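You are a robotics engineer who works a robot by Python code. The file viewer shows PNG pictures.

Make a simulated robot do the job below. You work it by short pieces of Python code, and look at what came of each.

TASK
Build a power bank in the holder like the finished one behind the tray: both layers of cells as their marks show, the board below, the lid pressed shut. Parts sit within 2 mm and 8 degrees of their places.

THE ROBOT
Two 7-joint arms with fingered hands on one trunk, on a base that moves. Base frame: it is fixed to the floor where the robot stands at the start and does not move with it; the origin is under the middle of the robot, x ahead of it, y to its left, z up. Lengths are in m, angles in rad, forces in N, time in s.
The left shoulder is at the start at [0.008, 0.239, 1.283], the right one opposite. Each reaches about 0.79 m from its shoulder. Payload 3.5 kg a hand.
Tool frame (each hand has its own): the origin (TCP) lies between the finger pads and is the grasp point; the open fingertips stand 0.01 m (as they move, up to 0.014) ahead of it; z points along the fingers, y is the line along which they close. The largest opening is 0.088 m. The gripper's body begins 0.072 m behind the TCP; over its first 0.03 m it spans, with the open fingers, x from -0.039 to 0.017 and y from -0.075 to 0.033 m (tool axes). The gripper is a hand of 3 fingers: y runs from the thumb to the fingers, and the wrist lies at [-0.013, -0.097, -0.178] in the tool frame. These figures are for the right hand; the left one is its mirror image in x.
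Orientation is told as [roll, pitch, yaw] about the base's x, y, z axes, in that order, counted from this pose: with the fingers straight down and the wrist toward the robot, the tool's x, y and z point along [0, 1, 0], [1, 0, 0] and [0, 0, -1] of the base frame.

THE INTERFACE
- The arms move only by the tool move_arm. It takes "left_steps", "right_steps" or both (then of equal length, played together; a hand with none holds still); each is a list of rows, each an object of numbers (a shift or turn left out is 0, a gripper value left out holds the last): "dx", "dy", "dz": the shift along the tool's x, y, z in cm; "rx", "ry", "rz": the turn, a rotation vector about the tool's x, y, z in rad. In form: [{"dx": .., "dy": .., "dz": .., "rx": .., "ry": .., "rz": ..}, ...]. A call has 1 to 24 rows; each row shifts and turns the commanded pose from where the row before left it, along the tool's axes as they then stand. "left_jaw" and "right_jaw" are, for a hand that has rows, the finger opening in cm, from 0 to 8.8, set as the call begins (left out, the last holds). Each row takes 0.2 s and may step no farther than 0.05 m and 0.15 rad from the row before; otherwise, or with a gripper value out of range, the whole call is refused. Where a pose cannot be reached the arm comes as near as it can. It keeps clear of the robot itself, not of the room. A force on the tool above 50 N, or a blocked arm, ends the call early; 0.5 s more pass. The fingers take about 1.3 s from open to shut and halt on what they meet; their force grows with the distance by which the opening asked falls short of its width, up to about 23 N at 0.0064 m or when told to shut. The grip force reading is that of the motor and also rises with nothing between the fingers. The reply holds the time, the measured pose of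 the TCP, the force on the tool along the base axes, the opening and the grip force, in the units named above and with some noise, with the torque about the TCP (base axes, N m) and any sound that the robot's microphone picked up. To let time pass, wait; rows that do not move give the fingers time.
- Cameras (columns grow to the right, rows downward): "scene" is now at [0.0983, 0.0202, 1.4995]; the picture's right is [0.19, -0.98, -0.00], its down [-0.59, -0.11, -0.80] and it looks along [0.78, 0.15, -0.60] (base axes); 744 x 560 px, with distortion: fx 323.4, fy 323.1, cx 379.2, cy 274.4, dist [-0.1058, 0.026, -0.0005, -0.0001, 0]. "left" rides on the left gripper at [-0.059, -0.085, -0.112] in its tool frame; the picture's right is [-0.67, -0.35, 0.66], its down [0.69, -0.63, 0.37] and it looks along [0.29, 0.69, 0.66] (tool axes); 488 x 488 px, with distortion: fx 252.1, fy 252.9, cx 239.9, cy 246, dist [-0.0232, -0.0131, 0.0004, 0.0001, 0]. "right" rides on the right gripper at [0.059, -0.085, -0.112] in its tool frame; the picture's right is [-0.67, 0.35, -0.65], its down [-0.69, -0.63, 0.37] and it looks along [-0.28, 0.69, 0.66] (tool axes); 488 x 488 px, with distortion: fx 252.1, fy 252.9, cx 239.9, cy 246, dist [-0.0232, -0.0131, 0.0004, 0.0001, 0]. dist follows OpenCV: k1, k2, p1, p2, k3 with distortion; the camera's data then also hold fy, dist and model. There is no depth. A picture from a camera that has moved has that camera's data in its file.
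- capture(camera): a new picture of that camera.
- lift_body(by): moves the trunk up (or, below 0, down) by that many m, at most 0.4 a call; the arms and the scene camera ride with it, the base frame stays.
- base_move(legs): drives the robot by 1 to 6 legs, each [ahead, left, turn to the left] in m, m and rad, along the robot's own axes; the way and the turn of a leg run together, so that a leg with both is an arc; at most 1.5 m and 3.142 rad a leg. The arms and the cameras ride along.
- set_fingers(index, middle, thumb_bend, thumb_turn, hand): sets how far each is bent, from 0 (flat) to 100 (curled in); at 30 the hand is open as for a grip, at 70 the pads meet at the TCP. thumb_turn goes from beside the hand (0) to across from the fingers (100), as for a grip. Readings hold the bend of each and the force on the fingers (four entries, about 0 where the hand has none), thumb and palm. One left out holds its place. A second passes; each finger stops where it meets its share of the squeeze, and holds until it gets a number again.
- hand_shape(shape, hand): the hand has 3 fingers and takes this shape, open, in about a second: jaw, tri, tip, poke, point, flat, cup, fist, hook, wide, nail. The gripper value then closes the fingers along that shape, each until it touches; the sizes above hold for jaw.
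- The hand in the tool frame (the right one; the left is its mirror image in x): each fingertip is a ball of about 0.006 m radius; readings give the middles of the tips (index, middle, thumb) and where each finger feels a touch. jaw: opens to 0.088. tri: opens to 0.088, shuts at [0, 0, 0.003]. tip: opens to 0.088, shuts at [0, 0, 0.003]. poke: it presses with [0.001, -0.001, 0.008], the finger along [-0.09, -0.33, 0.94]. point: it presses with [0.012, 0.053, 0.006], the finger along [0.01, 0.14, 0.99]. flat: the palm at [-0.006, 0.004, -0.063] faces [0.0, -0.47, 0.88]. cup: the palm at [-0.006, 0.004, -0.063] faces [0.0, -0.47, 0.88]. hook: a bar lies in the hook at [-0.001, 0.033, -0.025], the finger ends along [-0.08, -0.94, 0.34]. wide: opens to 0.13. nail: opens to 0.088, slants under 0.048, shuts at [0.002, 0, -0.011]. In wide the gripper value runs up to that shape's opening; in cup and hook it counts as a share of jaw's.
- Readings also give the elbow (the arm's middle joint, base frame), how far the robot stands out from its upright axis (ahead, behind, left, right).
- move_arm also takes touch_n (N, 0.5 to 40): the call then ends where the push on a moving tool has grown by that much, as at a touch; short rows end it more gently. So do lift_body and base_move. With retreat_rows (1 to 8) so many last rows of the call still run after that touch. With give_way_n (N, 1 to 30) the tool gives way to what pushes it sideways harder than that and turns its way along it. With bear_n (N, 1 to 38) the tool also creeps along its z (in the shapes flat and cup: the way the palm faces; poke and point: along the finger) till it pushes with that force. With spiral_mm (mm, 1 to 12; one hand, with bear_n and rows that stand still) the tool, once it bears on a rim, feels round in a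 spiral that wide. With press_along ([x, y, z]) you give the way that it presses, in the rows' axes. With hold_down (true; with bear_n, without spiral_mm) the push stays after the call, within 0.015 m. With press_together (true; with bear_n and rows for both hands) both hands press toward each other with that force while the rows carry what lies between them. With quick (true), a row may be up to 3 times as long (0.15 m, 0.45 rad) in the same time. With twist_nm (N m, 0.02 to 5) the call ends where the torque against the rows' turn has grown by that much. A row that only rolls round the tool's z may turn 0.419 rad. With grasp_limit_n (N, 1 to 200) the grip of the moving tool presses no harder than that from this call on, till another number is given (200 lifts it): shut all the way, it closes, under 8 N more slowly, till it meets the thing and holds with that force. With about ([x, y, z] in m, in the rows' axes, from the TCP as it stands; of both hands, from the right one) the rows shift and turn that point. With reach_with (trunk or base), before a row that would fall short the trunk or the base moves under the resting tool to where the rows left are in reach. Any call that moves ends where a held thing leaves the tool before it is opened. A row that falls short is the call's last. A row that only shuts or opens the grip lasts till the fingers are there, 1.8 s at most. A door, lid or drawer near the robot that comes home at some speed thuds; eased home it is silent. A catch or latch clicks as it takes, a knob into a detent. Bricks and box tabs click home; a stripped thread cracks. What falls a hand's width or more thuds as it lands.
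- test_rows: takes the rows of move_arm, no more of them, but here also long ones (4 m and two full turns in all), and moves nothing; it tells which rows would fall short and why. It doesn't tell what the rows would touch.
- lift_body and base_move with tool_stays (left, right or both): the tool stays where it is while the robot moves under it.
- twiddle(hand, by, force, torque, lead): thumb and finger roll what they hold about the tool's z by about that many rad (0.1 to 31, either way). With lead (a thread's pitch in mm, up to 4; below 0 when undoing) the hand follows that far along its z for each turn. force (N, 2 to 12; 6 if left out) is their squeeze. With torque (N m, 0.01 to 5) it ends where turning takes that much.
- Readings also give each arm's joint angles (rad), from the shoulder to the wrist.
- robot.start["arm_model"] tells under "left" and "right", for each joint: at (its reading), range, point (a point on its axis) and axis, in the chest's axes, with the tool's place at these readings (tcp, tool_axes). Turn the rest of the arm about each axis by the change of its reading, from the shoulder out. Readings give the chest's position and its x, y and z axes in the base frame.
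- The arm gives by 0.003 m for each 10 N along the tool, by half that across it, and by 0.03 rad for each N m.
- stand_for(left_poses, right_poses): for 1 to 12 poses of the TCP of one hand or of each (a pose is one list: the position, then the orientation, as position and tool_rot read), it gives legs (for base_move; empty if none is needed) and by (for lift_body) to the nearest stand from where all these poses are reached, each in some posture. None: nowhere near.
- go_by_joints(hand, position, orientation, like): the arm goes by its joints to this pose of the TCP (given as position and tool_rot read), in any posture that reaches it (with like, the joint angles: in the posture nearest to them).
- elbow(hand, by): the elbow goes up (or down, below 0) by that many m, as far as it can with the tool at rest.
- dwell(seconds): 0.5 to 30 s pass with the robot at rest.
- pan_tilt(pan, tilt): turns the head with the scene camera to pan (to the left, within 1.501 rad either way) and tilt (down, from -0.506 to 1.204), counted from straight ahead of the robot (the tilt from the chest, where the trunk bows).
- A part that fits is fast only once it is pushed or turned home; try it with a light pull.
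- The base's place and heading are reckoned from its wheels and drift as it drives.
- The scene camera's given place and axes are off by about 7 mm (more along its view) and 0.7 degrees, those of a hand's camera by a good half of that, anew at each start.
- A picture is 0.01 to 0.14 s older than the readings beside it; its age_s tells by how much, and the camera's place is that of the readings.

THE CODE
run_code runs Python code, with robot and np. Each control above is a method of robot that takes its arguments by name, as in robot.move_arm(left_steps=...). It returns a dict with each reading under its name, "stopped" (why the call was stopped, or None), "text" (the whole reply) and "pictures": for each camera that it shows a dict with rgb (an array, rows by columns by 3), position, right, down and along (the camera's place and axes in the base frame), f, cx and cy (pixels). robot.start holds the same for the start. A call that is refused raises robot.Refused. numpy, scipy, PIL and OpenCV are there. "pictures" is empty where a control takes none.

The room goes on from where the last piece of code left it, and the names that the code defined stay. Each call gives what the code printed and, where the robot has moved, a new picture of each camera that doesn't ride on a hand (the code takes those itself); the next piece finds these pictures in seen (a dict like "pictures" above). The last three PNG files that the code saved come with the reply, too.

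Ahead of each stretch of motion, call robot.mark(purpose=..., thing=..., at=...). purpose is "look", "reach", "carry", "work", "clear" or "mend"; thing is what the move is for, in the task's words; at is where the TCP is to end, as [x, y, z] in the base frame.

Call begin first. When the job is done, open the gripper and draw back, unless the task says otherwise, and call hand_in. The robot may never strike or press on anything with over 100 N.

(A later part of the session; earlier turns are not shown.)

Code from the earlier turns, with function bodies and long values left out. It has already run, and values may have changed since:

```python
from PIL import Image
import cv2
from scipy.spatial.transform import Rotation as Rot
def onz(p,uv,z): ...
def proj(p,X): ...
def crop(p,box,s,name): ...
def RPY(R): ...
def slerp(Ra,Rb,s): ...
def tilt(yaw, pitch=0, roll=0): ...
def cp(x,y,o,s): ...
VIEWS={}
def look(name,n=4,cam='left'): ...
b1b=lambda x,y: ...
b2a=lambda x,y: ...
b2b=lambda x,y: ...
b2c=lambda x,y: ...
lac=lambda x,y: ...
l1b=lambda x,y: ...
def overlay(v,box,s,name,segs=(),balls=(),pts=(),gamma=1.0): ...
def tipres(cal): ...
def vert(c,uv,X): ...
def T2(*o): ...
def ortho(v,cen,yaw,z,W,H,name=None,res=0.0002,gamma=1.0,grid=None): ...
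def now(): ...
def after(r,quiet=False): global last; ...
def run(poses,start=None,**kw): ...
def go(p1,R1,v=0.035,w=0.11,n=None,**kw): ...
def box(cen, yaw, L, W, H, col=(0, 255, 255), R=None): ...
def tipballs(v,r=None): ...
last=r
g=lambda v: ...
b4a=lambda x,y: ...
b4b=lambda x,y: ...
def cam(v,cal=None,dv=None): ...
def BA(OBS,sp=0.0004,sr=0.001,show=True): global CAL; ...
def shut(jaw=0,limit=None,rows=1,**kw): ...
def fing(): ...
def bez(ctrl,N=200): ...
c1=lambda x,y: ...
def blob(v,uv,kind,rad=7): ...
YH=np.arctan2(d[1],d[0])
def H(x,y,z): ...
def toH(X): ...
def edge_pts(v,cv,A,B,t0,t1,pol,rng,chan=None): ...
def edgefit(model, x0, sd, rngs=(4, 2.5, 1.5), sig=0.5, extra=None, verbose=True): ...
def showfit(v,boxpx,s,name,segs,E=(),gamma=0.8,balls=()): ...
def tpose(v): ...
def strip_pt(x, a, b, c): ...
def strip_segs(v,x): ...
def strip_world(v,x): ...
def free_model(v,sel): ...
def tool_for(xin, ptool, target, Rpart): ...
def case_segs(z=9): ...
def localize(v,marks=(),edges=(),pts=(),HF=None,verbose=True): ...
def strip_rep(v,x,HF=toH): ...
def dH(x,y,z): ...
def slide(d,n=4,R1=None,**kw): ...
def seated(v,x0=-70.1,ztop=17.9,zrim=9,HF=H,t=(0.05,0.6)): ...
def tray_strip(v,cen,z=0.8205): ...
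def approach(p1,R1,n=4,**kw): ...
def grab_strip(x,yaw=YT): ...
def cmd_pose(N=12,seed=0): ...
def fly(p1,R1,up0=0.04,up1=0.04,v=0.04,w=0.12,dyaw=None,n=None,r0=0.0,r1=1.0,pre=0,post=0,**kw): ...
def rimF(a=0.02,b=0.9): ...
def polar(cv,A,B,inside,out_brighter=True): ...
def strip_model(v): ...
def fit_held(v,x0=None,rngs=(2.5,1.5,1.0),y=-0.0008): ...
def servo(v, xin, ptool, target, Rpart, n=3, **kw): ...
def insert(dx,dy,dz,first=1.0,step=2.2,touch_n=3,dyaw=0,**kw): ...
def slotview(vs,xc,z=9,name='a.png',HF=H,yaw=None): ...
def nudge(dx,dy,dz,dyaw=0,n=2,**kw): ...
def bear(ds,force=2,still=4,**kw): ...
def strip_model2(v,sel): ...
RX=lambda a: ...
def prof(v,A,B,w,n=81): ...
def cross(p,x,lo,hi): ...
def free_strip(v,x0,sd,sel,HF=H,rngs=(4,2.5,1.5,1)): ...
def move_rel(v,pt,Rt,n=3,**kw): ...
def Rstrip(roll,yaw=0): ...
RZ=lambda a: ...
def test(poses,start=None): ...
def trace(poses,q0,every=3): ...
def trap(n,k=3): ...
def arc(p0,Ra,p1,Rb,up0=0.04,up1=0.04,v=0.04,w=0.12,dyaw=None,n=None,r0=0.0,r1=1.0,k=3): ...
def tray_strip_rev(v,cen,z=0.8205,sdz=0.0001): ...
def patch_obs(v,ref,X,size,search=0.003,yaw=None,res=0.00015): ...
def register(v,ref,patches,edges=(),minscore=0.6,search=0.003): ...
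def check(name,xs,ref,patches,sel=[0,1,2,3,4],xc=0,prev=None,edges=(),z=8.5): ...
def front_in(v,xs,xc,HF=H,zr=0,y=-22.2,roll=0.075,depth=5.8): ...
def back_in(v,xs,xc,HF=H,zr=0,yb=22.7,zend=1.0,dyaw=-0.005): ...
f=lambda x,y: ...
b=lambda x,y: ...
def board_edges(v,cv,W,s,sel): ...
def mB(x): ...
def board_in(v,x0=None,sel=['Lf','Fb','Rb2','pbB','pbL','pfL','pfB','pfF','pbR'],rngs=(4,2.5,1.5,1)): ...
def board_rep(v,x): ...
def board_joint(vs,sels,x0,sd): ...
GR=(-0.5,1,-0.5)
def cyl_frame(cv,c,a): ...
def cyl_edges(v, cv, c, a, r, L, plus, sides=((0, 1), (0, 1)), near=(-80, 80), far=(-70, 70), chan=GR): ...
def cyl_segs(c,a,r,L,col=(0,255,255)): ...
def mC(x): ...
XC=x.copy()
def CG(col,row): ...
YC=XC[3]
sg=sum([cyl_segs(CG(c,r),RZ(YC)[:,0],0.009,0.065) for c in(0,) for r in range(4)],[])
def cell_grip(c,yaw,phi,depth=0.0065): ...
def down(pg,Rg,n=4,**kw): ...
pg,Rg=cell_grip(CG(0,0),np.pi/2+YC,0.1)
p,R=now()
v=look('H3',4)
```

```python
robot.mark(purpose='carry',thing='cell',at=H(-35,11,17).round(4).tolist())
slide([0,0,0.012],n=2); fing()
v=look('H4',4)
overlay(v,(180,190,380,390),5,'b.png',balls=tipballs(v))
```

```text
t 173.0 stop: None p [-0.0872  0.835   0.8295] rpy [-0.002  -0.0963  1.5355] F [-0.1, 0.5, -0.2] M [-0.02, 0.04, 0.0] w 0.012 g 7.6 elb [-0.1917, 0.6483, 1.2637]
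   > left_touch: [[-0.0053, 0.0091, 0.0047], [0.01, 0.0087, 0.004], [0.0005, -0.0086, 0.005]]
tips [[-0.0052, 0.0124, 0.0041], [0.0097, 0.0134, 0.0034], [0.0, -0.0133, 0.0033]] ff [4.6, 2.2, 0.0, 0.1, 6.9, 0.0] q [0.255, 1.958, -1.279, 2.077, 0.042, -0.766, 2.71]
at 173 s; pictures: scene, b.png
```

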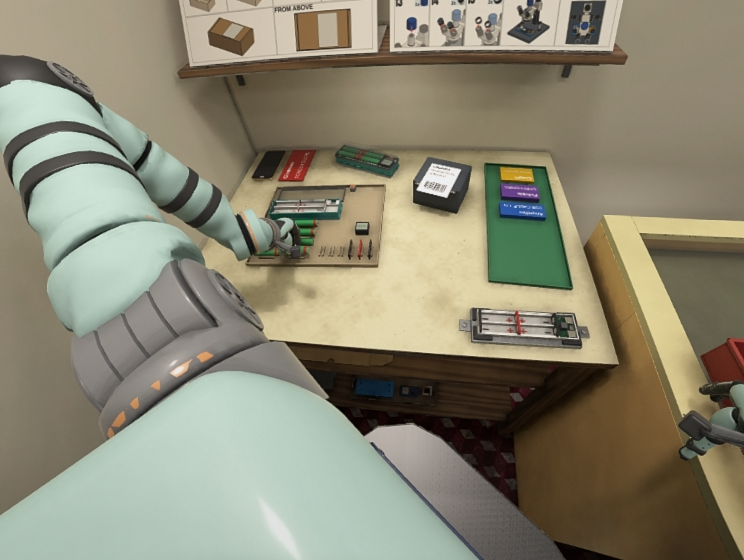

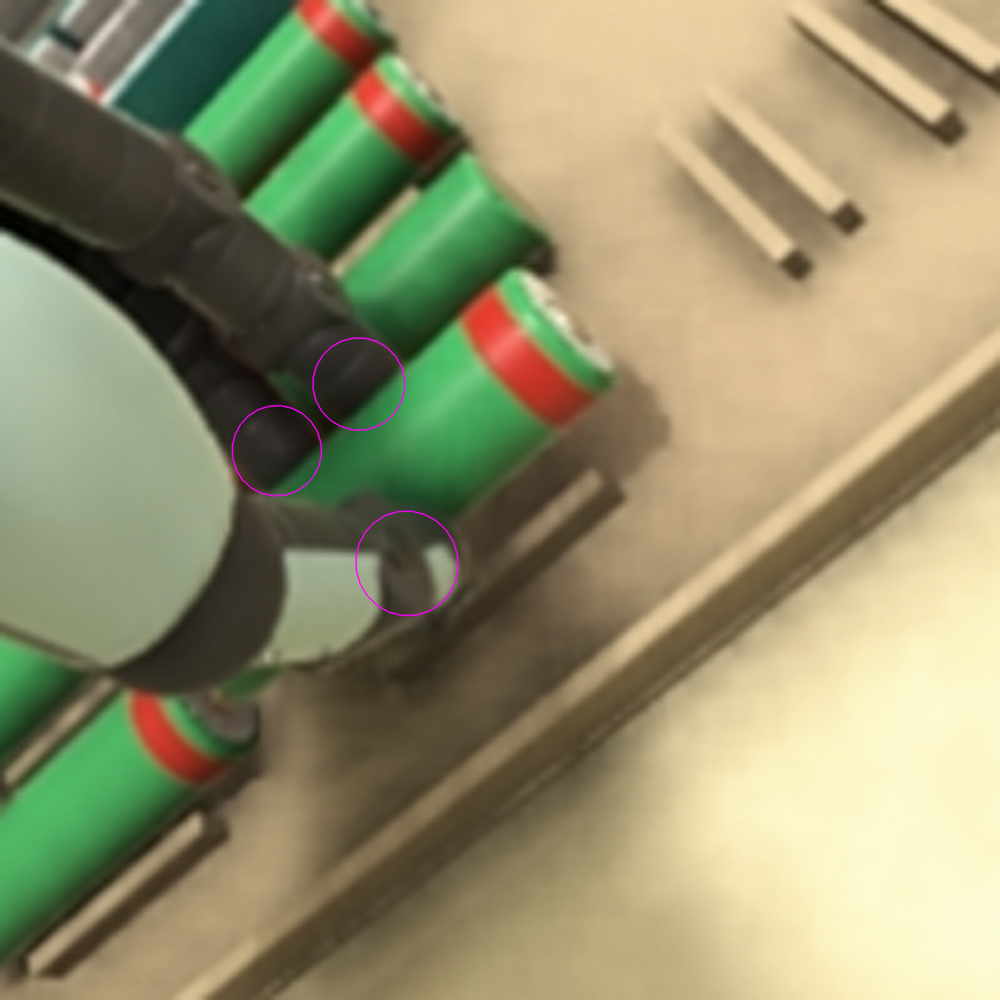

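```python
RG=(1,-1,0); CR_=0.009; CL=0.065
def arc_edges(v,cv,c,a,s,r,ts,inside,sign,chan,e12=None):
    e1,e2,D=cyl_frame(cv,c,a); out=[]
    for t in np.radians(ts):
        m=c+a*s+r*(np.cos(t)*e1+np.sin(t)*e2); tg=(-np.sin(t)*e1+np.cos(t)*e2)*0.0009
        ins=inside(m) 
        out.append((v,cv,m-tg,m+tg,0,1,polar(cv,m-tg,m+tg,ins,sign),chan))
    return out
def cell_edges(v,cv,c,a,plus,sh,up=(0.55,0.8),lo=(0.55,0.8),tail=None,ring=True,end=True,disc=True):
    # a points to the end near the camera; sh=(ring inner, ring outer, disc radius, silhouette radius)
    r=sh[3]; e1,e2,D=cyl_frame(cv,c,a); th=np.arccos(r/D); out=[]
    P=lambda s,t:c+a*s+r*(np.cos(t)*e1+np.sin(t)*e2); su=1 if e2[2]>0 else -1
    for sg,rg in((su,up),(-su,lo),(-su,tail)):
        if rg: A,B=P(-CL/2,sg*th),P(CL/2,sg*th); out.append((v,cv,A,B,*rg,polar(cv,A,B,c,False),GR))
    if ring:
        out+=arc_edges(v,cv,c,a,plus*sh[0],CR_,range(-60,61,15),lambda m:m+a*plus*0.002,False,RG)
        out+=arc_edges(v,cv,c,a,plus*sh[1],CR_,range(-60,61,15),lambda m:m-a*plus*0.002,False,RG)
    if disc: out+=arc_edges(v,cv,c,a,CL/2,sh[2],range(-60,61,20),lambda m:m-a*0.001,False,GR)
    if end: out+=arc_edges(v,cv,c,a,CL/2-0.0002,CR_-0.0003,range(120,241,20),lambda m:c+a*CL/2,False,(0,0,0) if False else None)
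    return [e[:7] if e[7] is None else e for e in out]
aC=RZ(YC)[:,0]
def mR(x):
    out=[]
    for i,(k,col,row,kw) in enumerate([('H2',0,0,dict(up=(0.45,0.8),lo=(0.6,0.8))),('H1',0,0,dict(up=(0.5,0.8),lo=(0.6,0.8))),('G2',0,2,dict(up=(0.1,0.8),lo=(0.1,0.8))),('F1',0,2,dict(up=(0.1,0.8),lo=(0.1,0.8)))]):
        v=VIEWS[k]; out+=cell_edges(v,cam(v),CG(col,row)+x[4+3*i:7+3*i],aC,1,x[:4],end=False,**kw)
        if i>=2: out+=arc_edges(v,cam(v),CG(col,row)+x[4+3*i:7+3*i],aC,CL/2,x[2],range(90,271,20),lambda m,c=CG(col,row):c+aC*CL/2,True,GR)
    return out
x,E=edgefit(mR,[0.0225,0.028,0.0072,0.0089]+[0]*12,[0.002,0.002,0.001,0.0003]+[0.001,0.001,0.0007]*4,rngs=(4,2,1.2),verbose=False); print(x); CSH=x[:4].copy()
m=mR(x); k='H2'; showfit(VIEWS[k],np.array((220,230,330,340)),9,'a.png',[(e[2],e[3]) for e in m if e[0] is VIEWS[k]],[q for q,e in zip(E,m) if e[0] is VIEWS[k]])
def cell_axis(x): return np.array([-np.cos(x[3])*np.cos(x[4]),np.sin(x[3])*np.cos(x[4]),np.sin(x[4])])
def cell_in(v,plus,x0=None,sd=(0.002,0.0004,0.0007,0.04,0.04),show='b.png',rngs=(4,2,1.2),**kw):
    p,R=tpose(v);cv=cam(v)
    m=lambda x:cell_edges(v,cv,p+R@x[:3],R@cell_axis(x),plus,CSH,**kw)
    x,E=edgefit(m,[0,0.0002,0.008,0,0] if x0 is None else x0,sd,rngs=rngs,verbose=False); print('cell in tool',(x[:3]*1000).round(2),x[3:].round(3),sum(len(e) for e in E))
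    if show: showfit(v,np.array((205,220,335,350)),7,show,[(e[2],e[3]) for e in m(x)]+cyl_segs(p+R@x[:3],R@cell_axis(x),CR_,CL,(255,0,255)),E)
    return x
xc3=cell_in(VIEWS['H3'],1,end=False,up=(0.62,0.8),lo=(0.62,0.8),show=None)
xc=cell_in(VIEWS['H4'],1,end=False,up=(0.62,0.8),lo=(0.62,0.8),tail=(0.04,0.14))
```

```text
[ 0.0241  0.0302  0.0071  0.0087  0.0004  0.0013  0.0007 -0.001   0.0004 -0.001  -0.     -0.0001 -0.0003 -0.0011 -0.0004  0.0005]
cell in tool [1.35 1.39 7.14] [-0.022 -0.012] 73
cell in tool [ 0.55 -1.39  5.72] [-0.025 -0.022] 77
at 173 s; pictures: a.png, b.png
```

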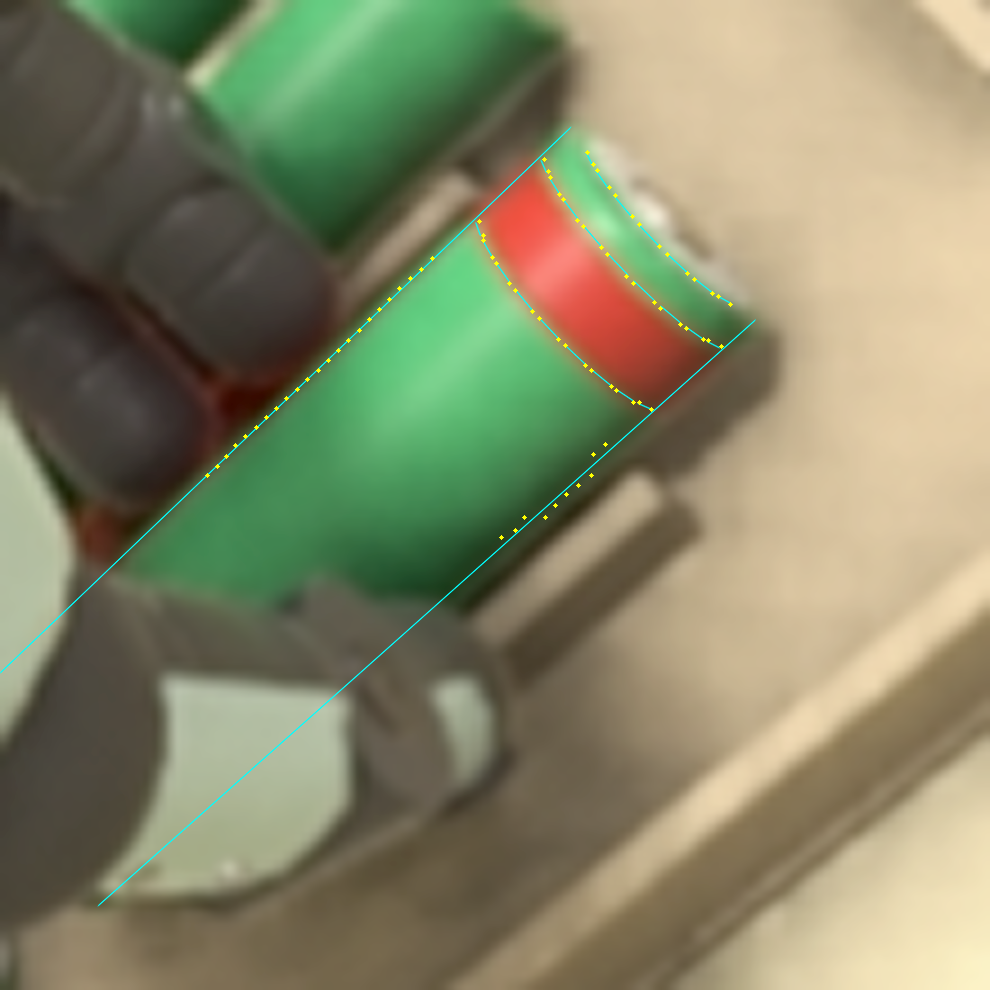

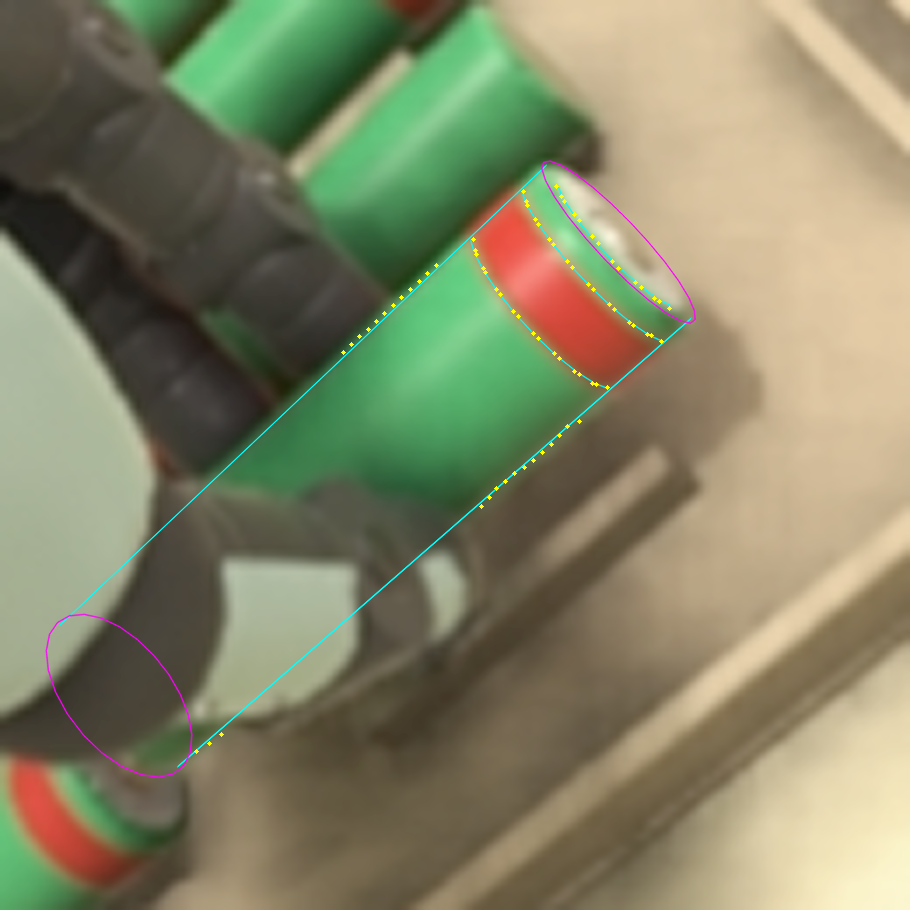

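```python
CSH[3]=0.009
xc=cell_in(VIEWS['H4'],1,x0=[0.001,0,0.0075,-0.02,0],sd=(0.002,0.00015,0.0005,0.02,0.03),end=False,up=(0.62,0.8),lo=(0.62,0.8),tail=(0.04,0.14),show=None)
def cell_tool(x,target,phi=0,pitch=0,yaw=0,yaw0=None):
    # tool pose that lays the held cell along the case's x; pitch>0 lifts its right end; phi>0 lifts the fingers' side
    R=tilt(np.pi/2+(YH if yaw0 is None else yaw0),phi); a=R@cell_axis(x); d=RZ((YH if yaw0 is None else yaw0)+yaw)@np.array([np.cos(pitch),0,np.sin(pitch)])
    w=np.cross(a,d); R=Rot.from_rotvec(w/ max(np.linalg.norm(w),1e-9)*np.arcsin(np.linalg.norm(w))).as_matrix()@R
    return np.array(target)-R@x[:3],R
def cell_rep(v,x,HF=toH):
    p,R=tpose(v);c=p+R@x[:3];a=R@cell_axis(x); print('left end',HF(c-a*CL/2).round(2),'right end',HF(c+a*CL/2).round(2))
pt,Rt=cell_tool(xc,H(-35,11,33)); print(toH(pt),RPY(Rt))
fly(pt,Rt,up0=0.05,up1=0.05); fing()
v=look('H5',5); crop(v,(0,0,488,488),2,'a.png')
xc=cell_in(v,1,x0=xc,sd=(0.002,0.00015,0.0005,0.02,0.03),end=False,up=(0.62,0.8),lo=(0.62,0.8),tail=(0.04,0.14))
```

```text
cell in tool [ 1.21 -0.04  7.44] [-0.019 -0.009] 76
[-33.7247  11.0596  40.4331] [ 0.0091 -0.0001  1.5082]
t 175.4 stop: stopped in row 10 (left hand): the held thing left the tool; the commanded pose is now the measured one p [0.1423 0.7383 0.8793] rpy [ 0.0039 -0.0417  1.5148] F [0.5, 0.7, -0.6] M [-0.01, 0.0, -0.01] w 0.0 g 0.0 elb [-0.134, 0.7076, 1.1477]
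   > stopped in row 10 (left hand): the held thing left the tool; the commanded pose is now the measured one
tips [[-0.0053, 0.0053, 0.0044], [0.008, 0.0074, 0.003], [0.0001, -0.0058, 0.0026]] ff [0.1, 0.1, 0.0, 0.0, 0.0, 0.0] q [0.634, 1.468, -1.025, 2.452, 1.07, -1.885, 2.592]
cell in tool [ 1.21 -0.04  7.44] [-0.019 -0.009] 0
at 175 s; pictures: scene, a.png, b.png
```

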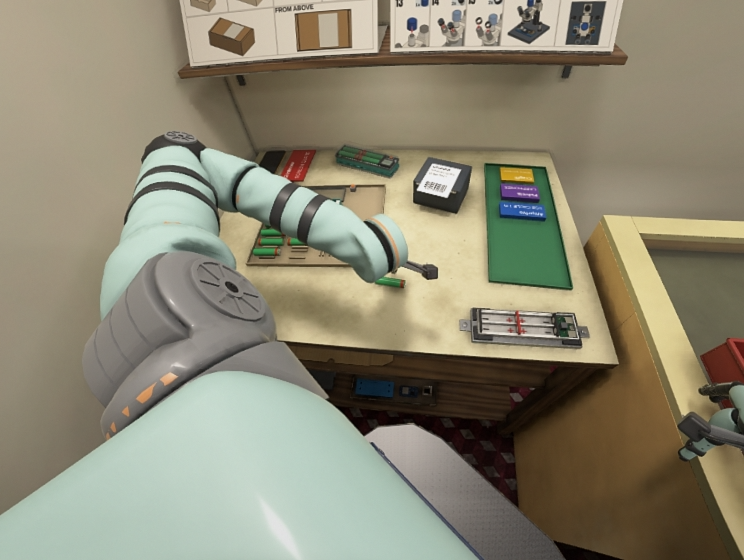

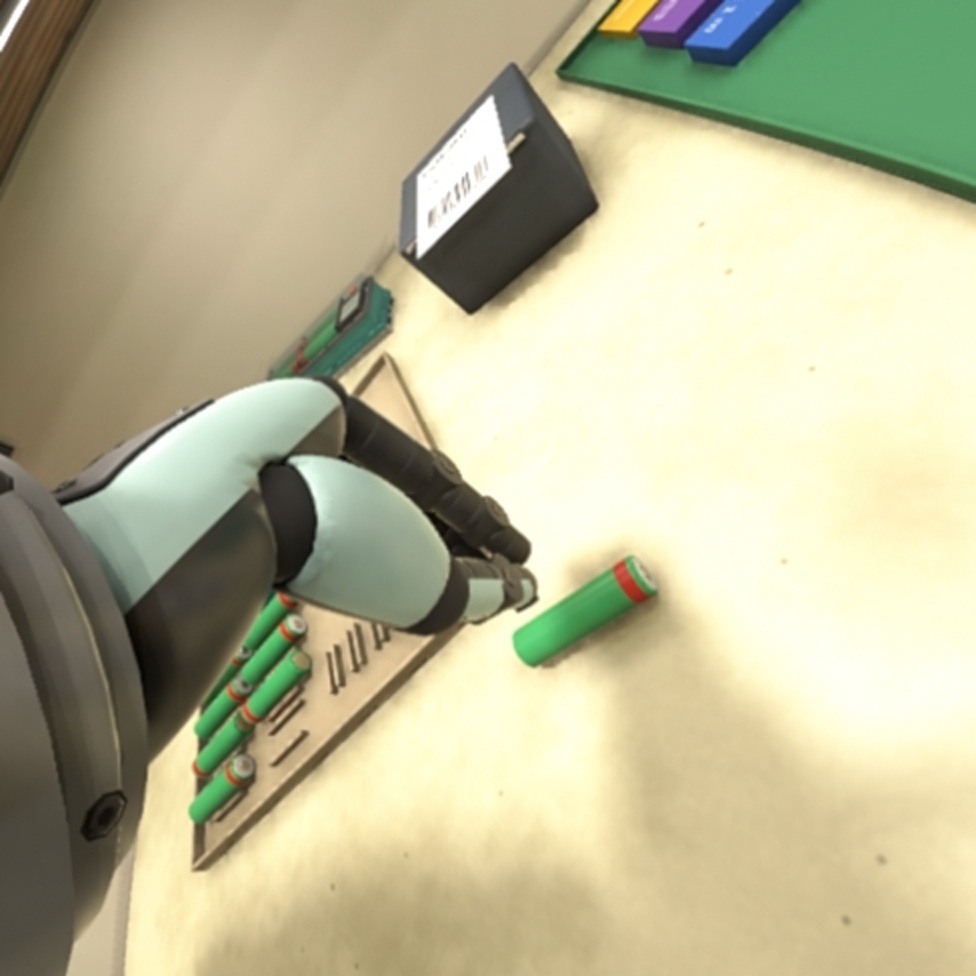

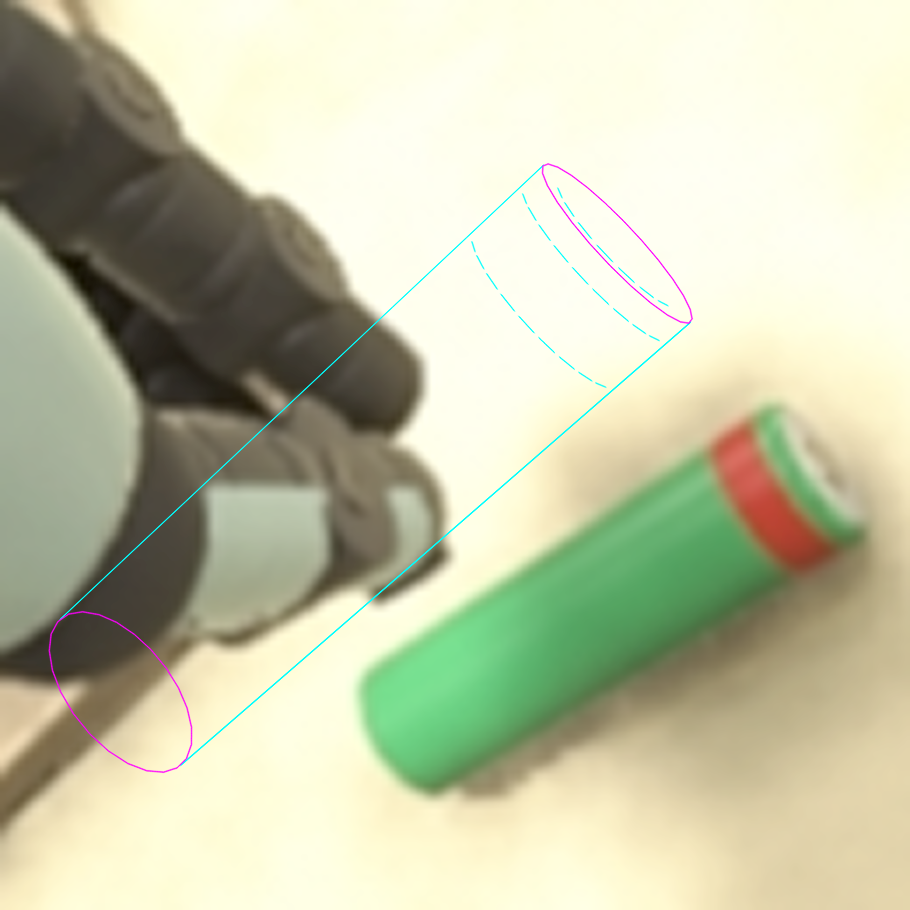

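```python
v=look('H6',4)
def cell_rest(v,c0,yaw0,plus,sd=(0.01,0.01,0.0002,0.2),rngs=(6,3,1.5,1.2),show='b.png',flip=1,far=True,**kw):
    cv=cam(v)
    def m(x):
        a=RZ(x[3])[:,0]*flip; e=cell_edges(v,cv,x[:3],a,plus*flip,CSH,end=False,**kw)
        if far: e+=cyl_edges(v,cv,x[:3],a,0.009,CL,plus*flip,sides=((0,0),(0,0)),near=None)
        return e
    x,E=edgefit(m,[*c0,yaw0],sd,rngs=rngs,verbose=False); print('cell',x.round(4),sum(len(e) for e in E))
    u=proj(cv,x[:3])[0].astype(int)
    if show: showfit(v,np.array((max(u[0]-65,0),max(u[1]-65,0),u[0]+65,u[1]+65)),7,show,[(e[2],e[3]) for e in m(x)],E)
    return x
cv=cam(v)
A=onz(cv,(528/2,650/2),0.809);B=onz(cv,(645/2,575/2),0.809); print(A,B,np.linalg.norm(A-B))
xd=cell_rest(v,(A+B)/2,np.arctan2(*(B-A)[[1,0]]),1,up=(0.05,0.8),lo=(0.05,0.8))
xd5=cell_rest(VIEWS['H5'],xd[:3],xd[3],1,up=(0.05,0.8),lo=(0.05,0.8),show=None)
crop(VIEWS['H4'],(240,260,320,340),11,'a.png')
crop(VIEWS['H6'],(110,330,180,400),13,'c.png')
```

```text
[0.1023 0.7547 0.809 ] [0.1632 0.7429 0.809 ] 0.06195566994013908
cell [ 0.1307  0.7535  0.8045 -0.2066] 134
cell [ 0.1306  0.7537  0.8042 -0.2053] 134
at 175 s; pictures: b.png, a.png, c.png
```

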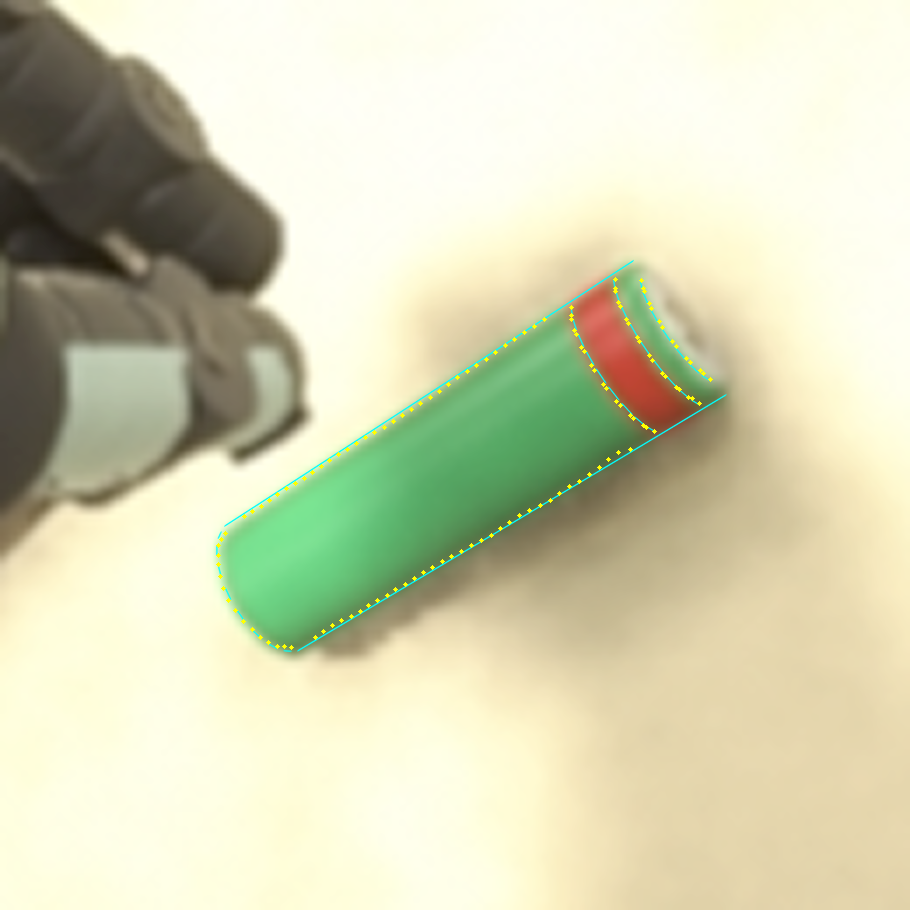

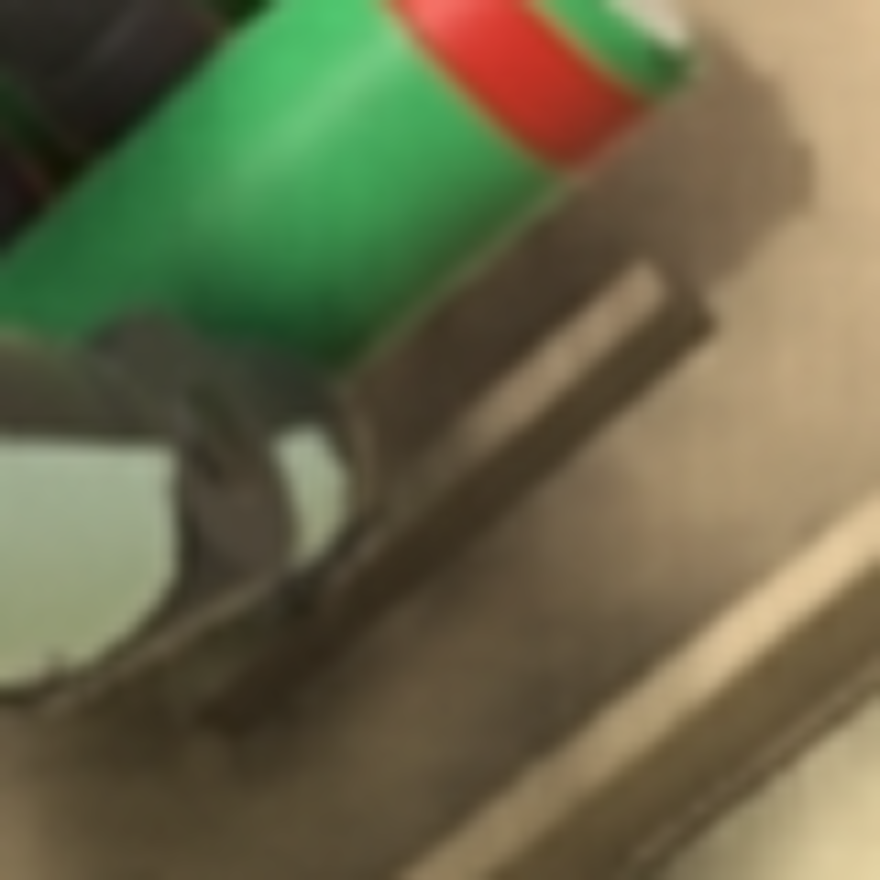

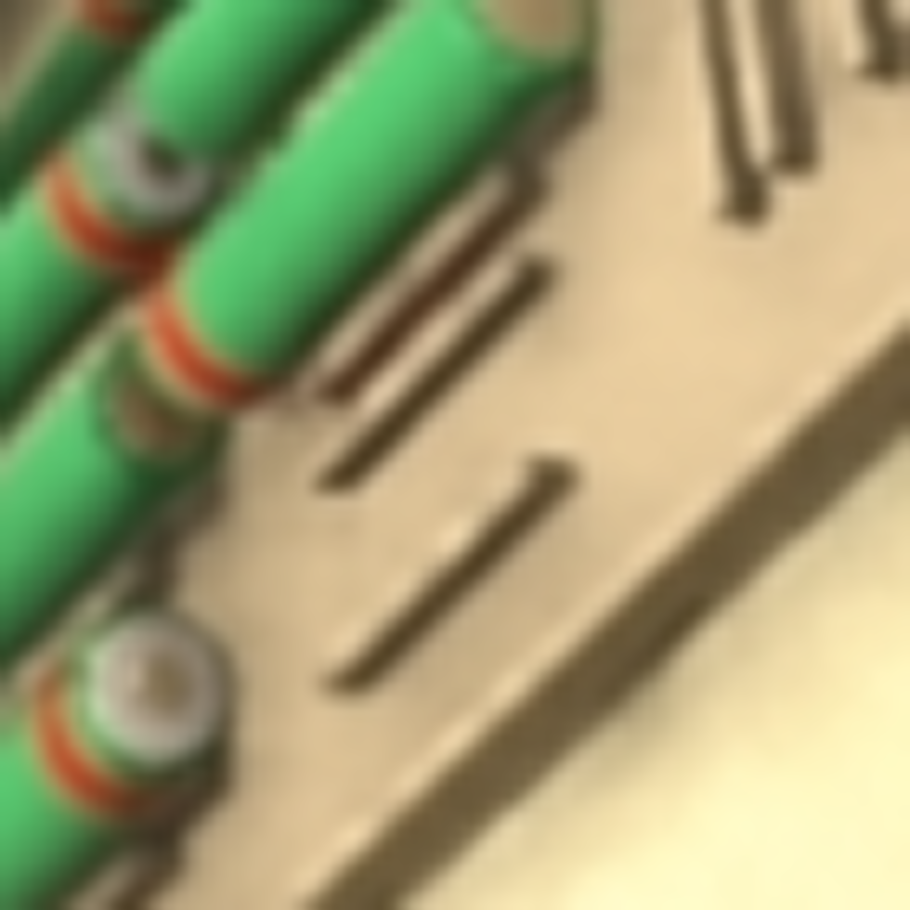

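```python
cv=cam(VIEWS['H4']); g=lambda x,y:cp(x,y,(240,260),11)
toC=lambda X:((X-CG(0,0))@RZ(YC)*1000).round(1)
Bo=onz(cv,g(718,325),0.8013); print('bottom outer',toC(Bo))
for z in(0.804,0.805,0.806,0.807): print(z,toC(onz(cv,g(668,292),z)),toC(onz(cv,g(648,258),z)))
p,R,_=cmd_pose(); q0=np.array(last['left_joint angles'])
print({k:robot.start['arm_model']['left'][k] for k in robot.start['arm_model']['left'] if k!='joints'} if isinstance(robot.start['arm_model']['left'],dict) else '')
try: print([j['range'] for j in robot.start['arm_model']['left']['joints']])
except Exception as e: print(e)
for col,row in((0,1),(1,0),(1,1)):
    ps=arc(p,R,CG(col,row)+[0,0,0.01],tilt(-np.pi/2+YC,-0.12),0.03,0.05,dyaw=-np.pi+0.02,n=24); test(ps,(p,R)); trace(ps,q0,8)
```

```text
bottom outer [ 20.8 -12.5  -9.1]
0.804 [ 20.2 -10.5  -6.4] [20.2 -7.8 -6.4]
0.805 [ 20.4 -11.2  -5.4] [20.5 -8.5 -5.4]
0.806 [ 20.7 -11.9  -4.4] [20.8 -9.3 -4.4]
0.807 [ 21.  -12.6  -3.4] [ 21.1 -10.   -3.4]
{'at': [-0.56898, 0.91944, 0.7758, 1.68023, 1.79612, -1.37235, -0.14975], 'range': [[-1.15192, 2.96706], [-0.40143, 2.56563], [-2.56563, 2.56563], [0.03491, 2.51327], [-2.86234, 2.86234], [-2.86234, 2.86234], [-3.00197, 3.00197]], 'point': [[0.0394, 0.1708, 0.0015], [0.0287, 0.2373, 0.0046], [-0.0109, 0.3058, -0.039], [-0.0797, 0.4817, -0.137], [-0.0107, 0.5483, -0.1338], [0.1571, 0.6398, -0.0986], [0.1915, 0.6399, -0.1416]], 'axis': [[0.0002, -0.9548, -0.2972], [0.8426, 0.1602, -0.5141], [0.4385, -0.7582, 0.4825], [0.3669, -0.3391, -0.8663], [-0.8634, -0.4708, -0.1814], [-0.2105, -0.8573, 0.4698], [-0.624, -0.002, 0.7814]], 'slides': [False, False, False, False, False, False, False], 'tcp': [0.259, 0.6275, -0.2736], 'tool_axes': [[-0.0007, 1.0, 0.002], [0.9996, 0.0007, 0.0281], [0.0281, 0.002, -0.9996]]}
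'joints'
every row is in reach

0 [ 0.62  1.5  -1.02  2.45  1.03 -1.81  2.53] 0.0 0.0 elb [-0.14  0.7   1.15] wr [0.12 0.64 1.06]
8 [-0.23  2.06 -0.5   2.07  0.4   0.07  1.18] 0.0 0.0 elb [-0.17  0.65  1.3 ] wr [-0.03  0.76  1.06]
16 [-1.1   2.36 -0.    1.43 -0.12  1.15  0.15] 0.019 0.08 elb [-0.08  0.7   1.29] wr [-0.08  0.88  1.07]
23 [-1.1   2.38 -0.    1.46 -0.55  1.04 -0.29] 0.052 0.2 elb [-0.07  0.7   1.29] wr [-0.07  0.87  1.06]
every row is in reach

0 [ 0.62  1.5  -1.02  2.45  1.03 -1.81  2.53] 0.0 0.0 elb [-0.14  0.7   1.16] wr [0.12 0.64 1.06]
8 [ 0.56  2.06 -1.32  2.13 -0.08  0.1   1.52] 0.0 0.0 elb [-0.19  0.64  1.29] wr [-0.06  0.75  1.06]
16 [ 0.59  1.83 -1.35  1.4  -0.86  1.37  0.37] 0.0 0.0 elb [-0.18  0.67  1.23] wr [-0.14  0.88  1.05]
23 [ 0.65  1.65 -1.43  1.13 -1.37  1.63 -0.39] 0.0 0.0 elb [-0.16  0.69  1.19] wr [-0.15  0.92  1.01]
every row is in reach

0 [ 0.62  1.5  -1.02  2.45  1.03 -1.81  2.53] 0.0 0.0 elb [-0.14  0.7   1.16] wr [0.12 0.64 1.06]
8 [ 0.36  2.05 -1.12  2.08  0.03  0.13  1.43] 0.0 0.0 elb [-0.18  0.64  1.29] wr [-0.06  0.76  1.06]
16 [ 0.45  1.75 -1.11  1.26 -0.99  1.5   0.37] 0.0 0.0 elb [-0.18  0.68  1.21] wr [-0.14  0.91  1.05]
23 [ 0.62  1.52 -1.28  0.88 -1.54  1.82 -0.53] 0.0 0.0 elb [-0.14  0.7   1.15] wr [-0.15  0.95  1.01]
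at 175 s; pictures: scene
```

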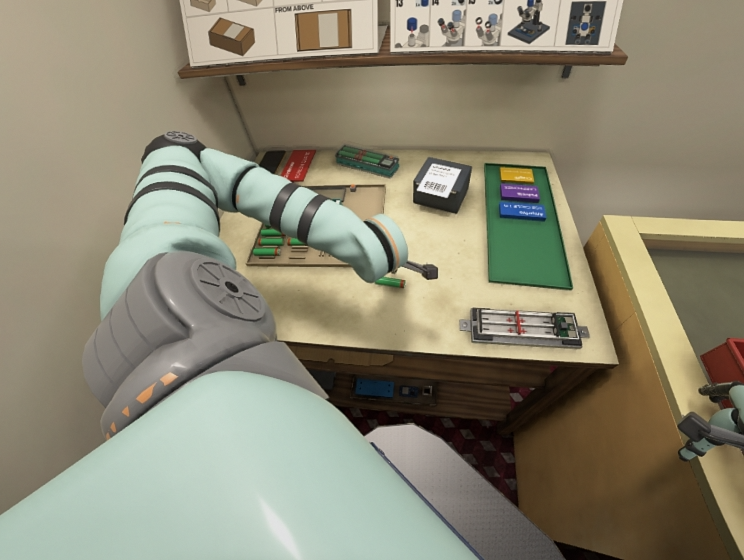

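```python
def shift(a,b,cx,cy,r):
    S=8
    up=lambda v,m:cv2.resize(v['rgb'][cy-r-m:cy+r+m+1,cx-r-m:cx+r+m+1].astype(np.float32),None,fx=S,fy=S,interpolation=cv2.INTER_CUBIC)
    cc=cv2.matchTemplate(up(b,4),up(a,0),cv2.TM_CCOEFF_NORMED); j,i=np.unravel_index(cc.argmax(),cc.shape); return (i-4*S)/S,(j-4*S)/S,round(float(cc.max()),3)
for nm,(cx,cy,r) in dict(nail=(267,301,4),midshell=(240,303,5),knuckle=(237,243,5),idx=(247,262,4),mid=(234,278,4),ring=(280,258,7),ring2=(288,266,7)).items():
    print(nm,shift(VIEWS['H3'],VIEWS['H4'],cx,cy,r))
a=cv2.resize(VIEWS['H3']['rgb'][230:330,210:310],None,fx=8,fy=8,interpolation=cv2.INTER_CUBIC);b=cv2.resize(VIEWS['H4']['rgb'][230:330,210:310],None,fx=8,fy=8,interpolation=cv2.INTER_CUBIC)
im=(255*(np.hstack([a,b])/255.)**0.6).astype(np.uint8); im[::80]=(0,0,255); im[:,::80]=(0,0,255); Image.fromarray(im).save('a.png')
cvv=cam(VIEWS['H4']);p,R=tpose(VIEWS['H4'])
for nm,X in dict(ringc=[-0.026,0,0.007],thumb=[0,-0.0133,0.003],idx=[-0.005,0.0134,0.003]).items():
    u0=proj(cvv,p+R@np.array(X))[0]; print(nm,[(proj(cvv,p+R@(np.array(X)+d*0.001))[0]-u0).round(2).tolist() for d in np.eye(3)])
print(last['text'])
```

```text
nail (np.float64(0.5), np.float64(0.625), 0.975)
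midshell (np.float64(0.0), np.float64(0.0), 0.999)
knuckle (np.float64(-3.0), np.float64(-0.625), 0.791)
idx (np.float64(0.875), np.float64(0.5), 0.975)
mid (np.float64(-0.375), np.float64(0.375), 0.974)
ring (np.float64(1.375), np.float64(1.125), 0.994)
ring2 (np.float64(1.0), np.float64(1.0), 0.968)
ringc [[-1.2, 1.11], [-0.78, -1.11], [0.89, 0.54]]
thumb [[-1.18, 1.05], [-0.68, -1.34], [1.02, 0.36]]
idx [[-1.04, 1.01], [-0.57, -1.05], [0.96, 0.48]]
time_s: 175.4
left_position: [0.1447, 0.7376, 0.8795]
left_tool_rot: [0.002, -0.044, 1.516]
left_wrist_force: [0.5, 0.7, -0.6]
left_moment: [-0.01, 0.0, -0.01]
left_gripper_width: 0.0
left_grip_force: 0.0
left_shape: jaw
left_bend: [69.0, 68.0, 70.0, 100.0]
left_finger forces: [0.1, 0.1, 0.0, 0.0, 0.0, 0.0]
left_fingertips: [[-0.0053, 0.0053, 0.0044], [0.008, 0.0074, 0.003], [0.0001, -0.0058, 0.0026]]
left_joint angles: [0.634, 1.468, -1.025, 2.452, 1.07, -1.885, 2.592]
left_elbow: [-0.134, 0.7076, 1.1477]
right_position: [0.5438, 0.4388, 0.9287]
right_tool_rot: [-0.004, -0.003, 0.819]
right_wrist_force: [-0.5, -0.6, 1.1]
right_moment: [-0.01, -0.03, 0.05]
right_gripper_width: 0.0876
right_grip_force: 0.0
right_shape: jaw
right_bend: [30.0, 30.0, 30.0, 97.0]
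right_finger forces: [0.1, 0.0, 0.1, 0.0, 0.1, 0.0]
right_fingertips: [[0.0053, 0.0492, 0.0017], [-0.0086, 0.0505, 0.0036], [0.0001, -0.0502, 0.0013]]
right_joint angles: [0.389, 0.216, -0.283, 2.332, 1.012, -2.494, 1.429]
right_elbow: [0.4662, 0.1614, 0.9]
left joints allow a turn about the tool's z of: [1.047, -0.175]
trunk travel left (down, up): [-0.252, 0.202]
robot x, y, heading: [0.1517, 0.2433, 0.819]
stands out: [0.478, 0.242, 0.592, 0.349]
chest position: [0.1492, 0.2439, 1.1783]
chest axes: [[0.6793, 0.726, -0.107], [-0.7304, 0.6831, -0.0017], [0.0718, 0.0793, 0.9943]]
head pan, tilt: [0.799, 0.852]
stopped in row 10 (left hand): the held thing left the tool; the commanded pose is now the measured one
at 175 s; pictures: a.png
```

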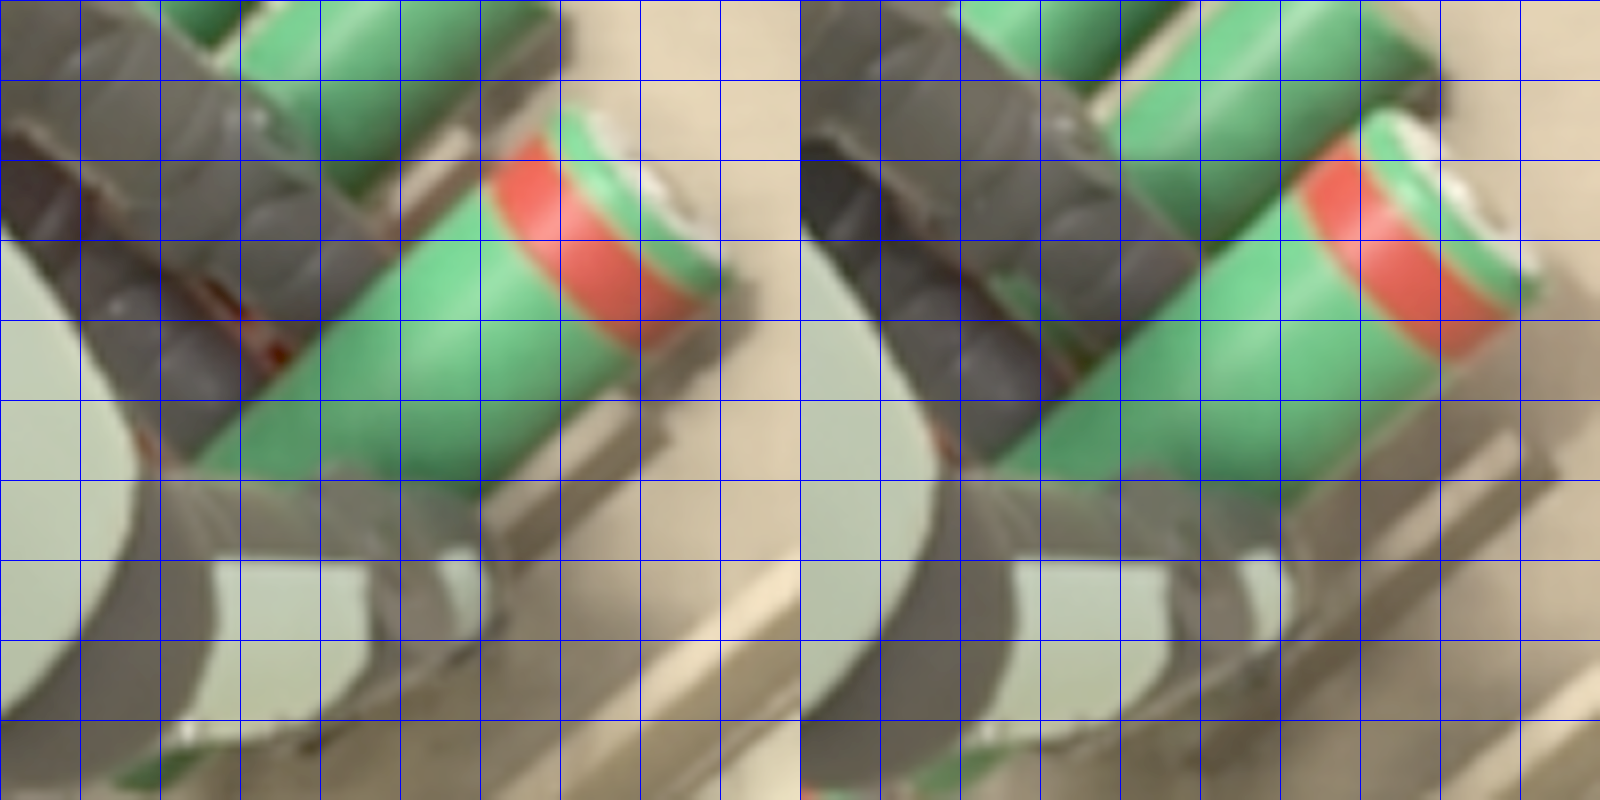

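```python
xd=cell_rest(VIEWS['H6'],[0.1315,0.7520,0.8062],-0.205,1,sd=(0.01,0.01,0.00002,0.2),up=(0.05,0.8),lo=(0.05,0.8),show=None)
pg,Rg=cell_grip(xd[:3],np.pi/2+xd[3],0.0,depth=0.003)
robot.mark(purpose='mend',thing='fallen cell',at=pg.round(4).tolist())
p,R=now(); ph=pg+[0,0,0.018]
run([(p+(ph-p)*[min(1,1.4*s),min(1,1.4*s),s],slerp(R,Rg,min(1,1.3*s))) for s in trap(7,2)],(p,R),left_jaw=2.7); fing()
v=look('H7',4)
xd=cell_rest(v,xd[:3],xd[3],1,sd=(0.003,0.003,0.00002,0.03),up=(0.6,0.8),lo=(0.6,0.8),far=False,rngs=(4,2,1.2))
for k in('H6','H7'):
    for z in(0.8045,0.8065,0.8085): cell_rest(VIEWS[k],[*xd[:2],z],xd[3],1,sd=(0.003,0.003,0.000005,0.03),up=(0.6,0.8),lo=(0.6,0.8),far=False,show=None)
```

```text
cell [ 0.1312  0.7526  0.8062 -0.21  ] 135
t 177.3 stop: None p [0.1337 0.7532 0.8272] rpy [ 0.004  -0.0032  1.3661] F [-0.1, -0.7, 0.1] M [0.01, -0.01, -0.04] w 0.0255 g 0.1 elb [-0.1498, 0.699, 1.1397]
tips [[-0.0052, 0.0194, 0.0043], [0.0089, 0.0198, 0.0025], [0.0001, -0.0209, 0.0018]] ff [0.0, 0.1, 0.0, 0.1, 0.0, 0.0] q [0.524, 1.477, -1.066, 2.316, 0.78, -1.508, 2.313]
cell [ 0.1316  0.7529  0.8062 -0.2013] 74
cell [ 0.1307  0.7535  0.8045 -0.2044] 68
cell [ 0.1311  0.7524  0.8065 -0.206 ] 69
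cell [ 0.1316  0.7513  0.8085 -0.2077] 69
cell [ 0.1314  0.7541  0.8045 -0.2003] 74
cell [ 0.1316  0.7527  0.8065 -0.201 ] 74
cell [ 0.1319  0.7514  0.8085 -0.2032] 75
at 177 s; pictures: scene, b.png
```

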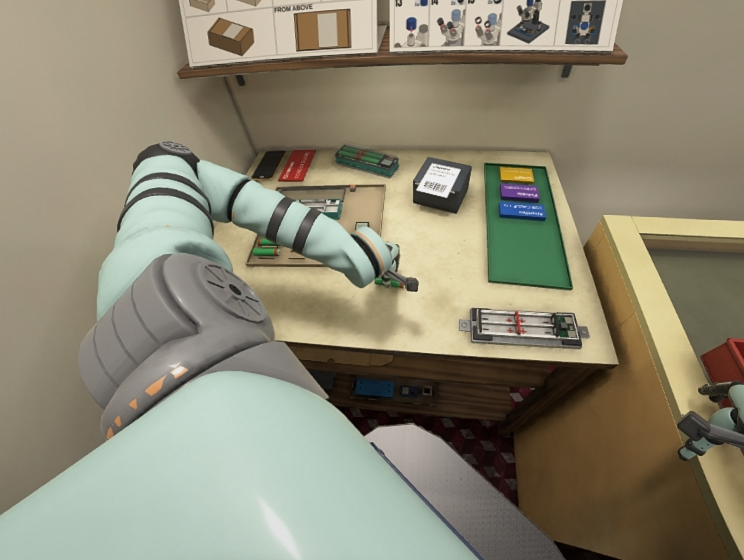

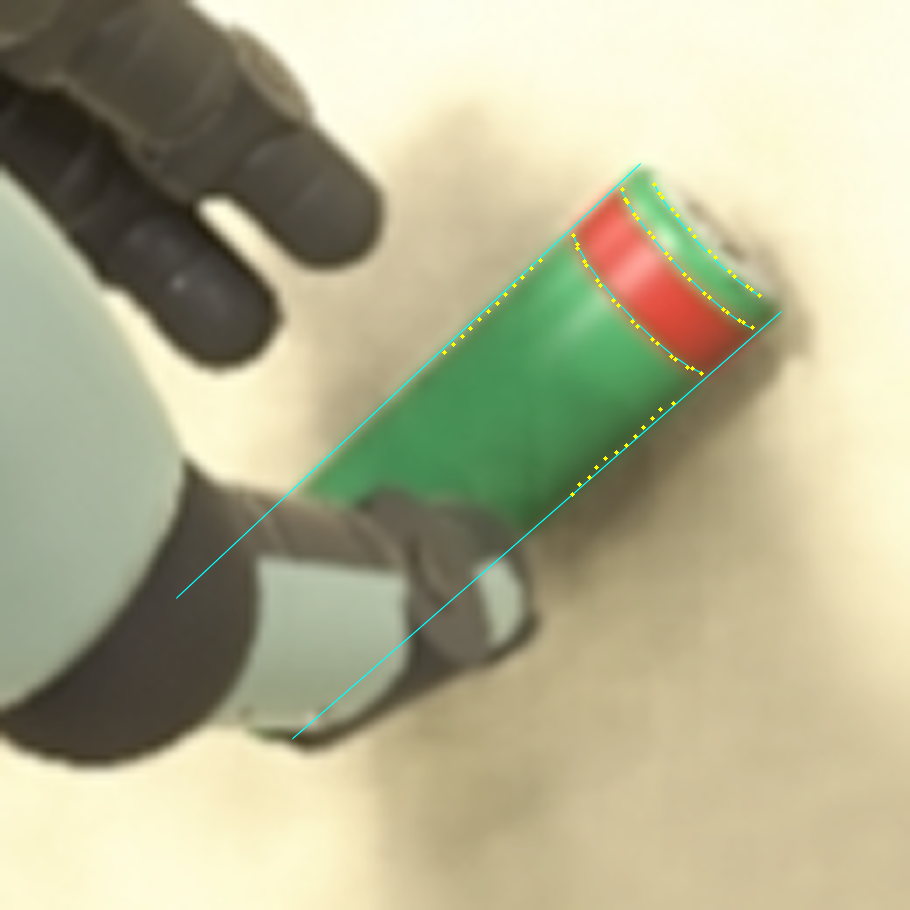

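```python
pg,Rg=cell_grip([0.1316,0.7527,0.8065],np.pi/2-0.203,0.0,depth=0.0025)
p,R=now()
run([(p+(pg-p)*[min(1,2*s),min(1,2*s),s],Rg) for s in (0.27,0.54,0.75,0.88,1)],(p,R),touch_n=2); fing()
```

```text
t 178.5 stop: None p [0.1327 0.7523 0.809 ] rpy [0.0004 0.0089 1.3642] F [1.0, -0.5, 1.3] M [-0.02, 0.0, -0.01] w 0.0256 g 0.1 elb [-0.1491, 0.6928, 1.127]
   > left_touch: [[-0.0085, 0.0201, 0.0101], -, -]
tips [[-0.0052, 0.0194, 0.0043], [0.0089, 0.0198, 0.0025], [0.0001, -0.0209, 0.0018]] ff [1.0, 0.1, 0.1, 0.0, 0.0, 0.1] q [0.497, 1.445, -1.08, 2.274, 0.733, -1.473, 2.304]
at 179 s; pictures: scene
```

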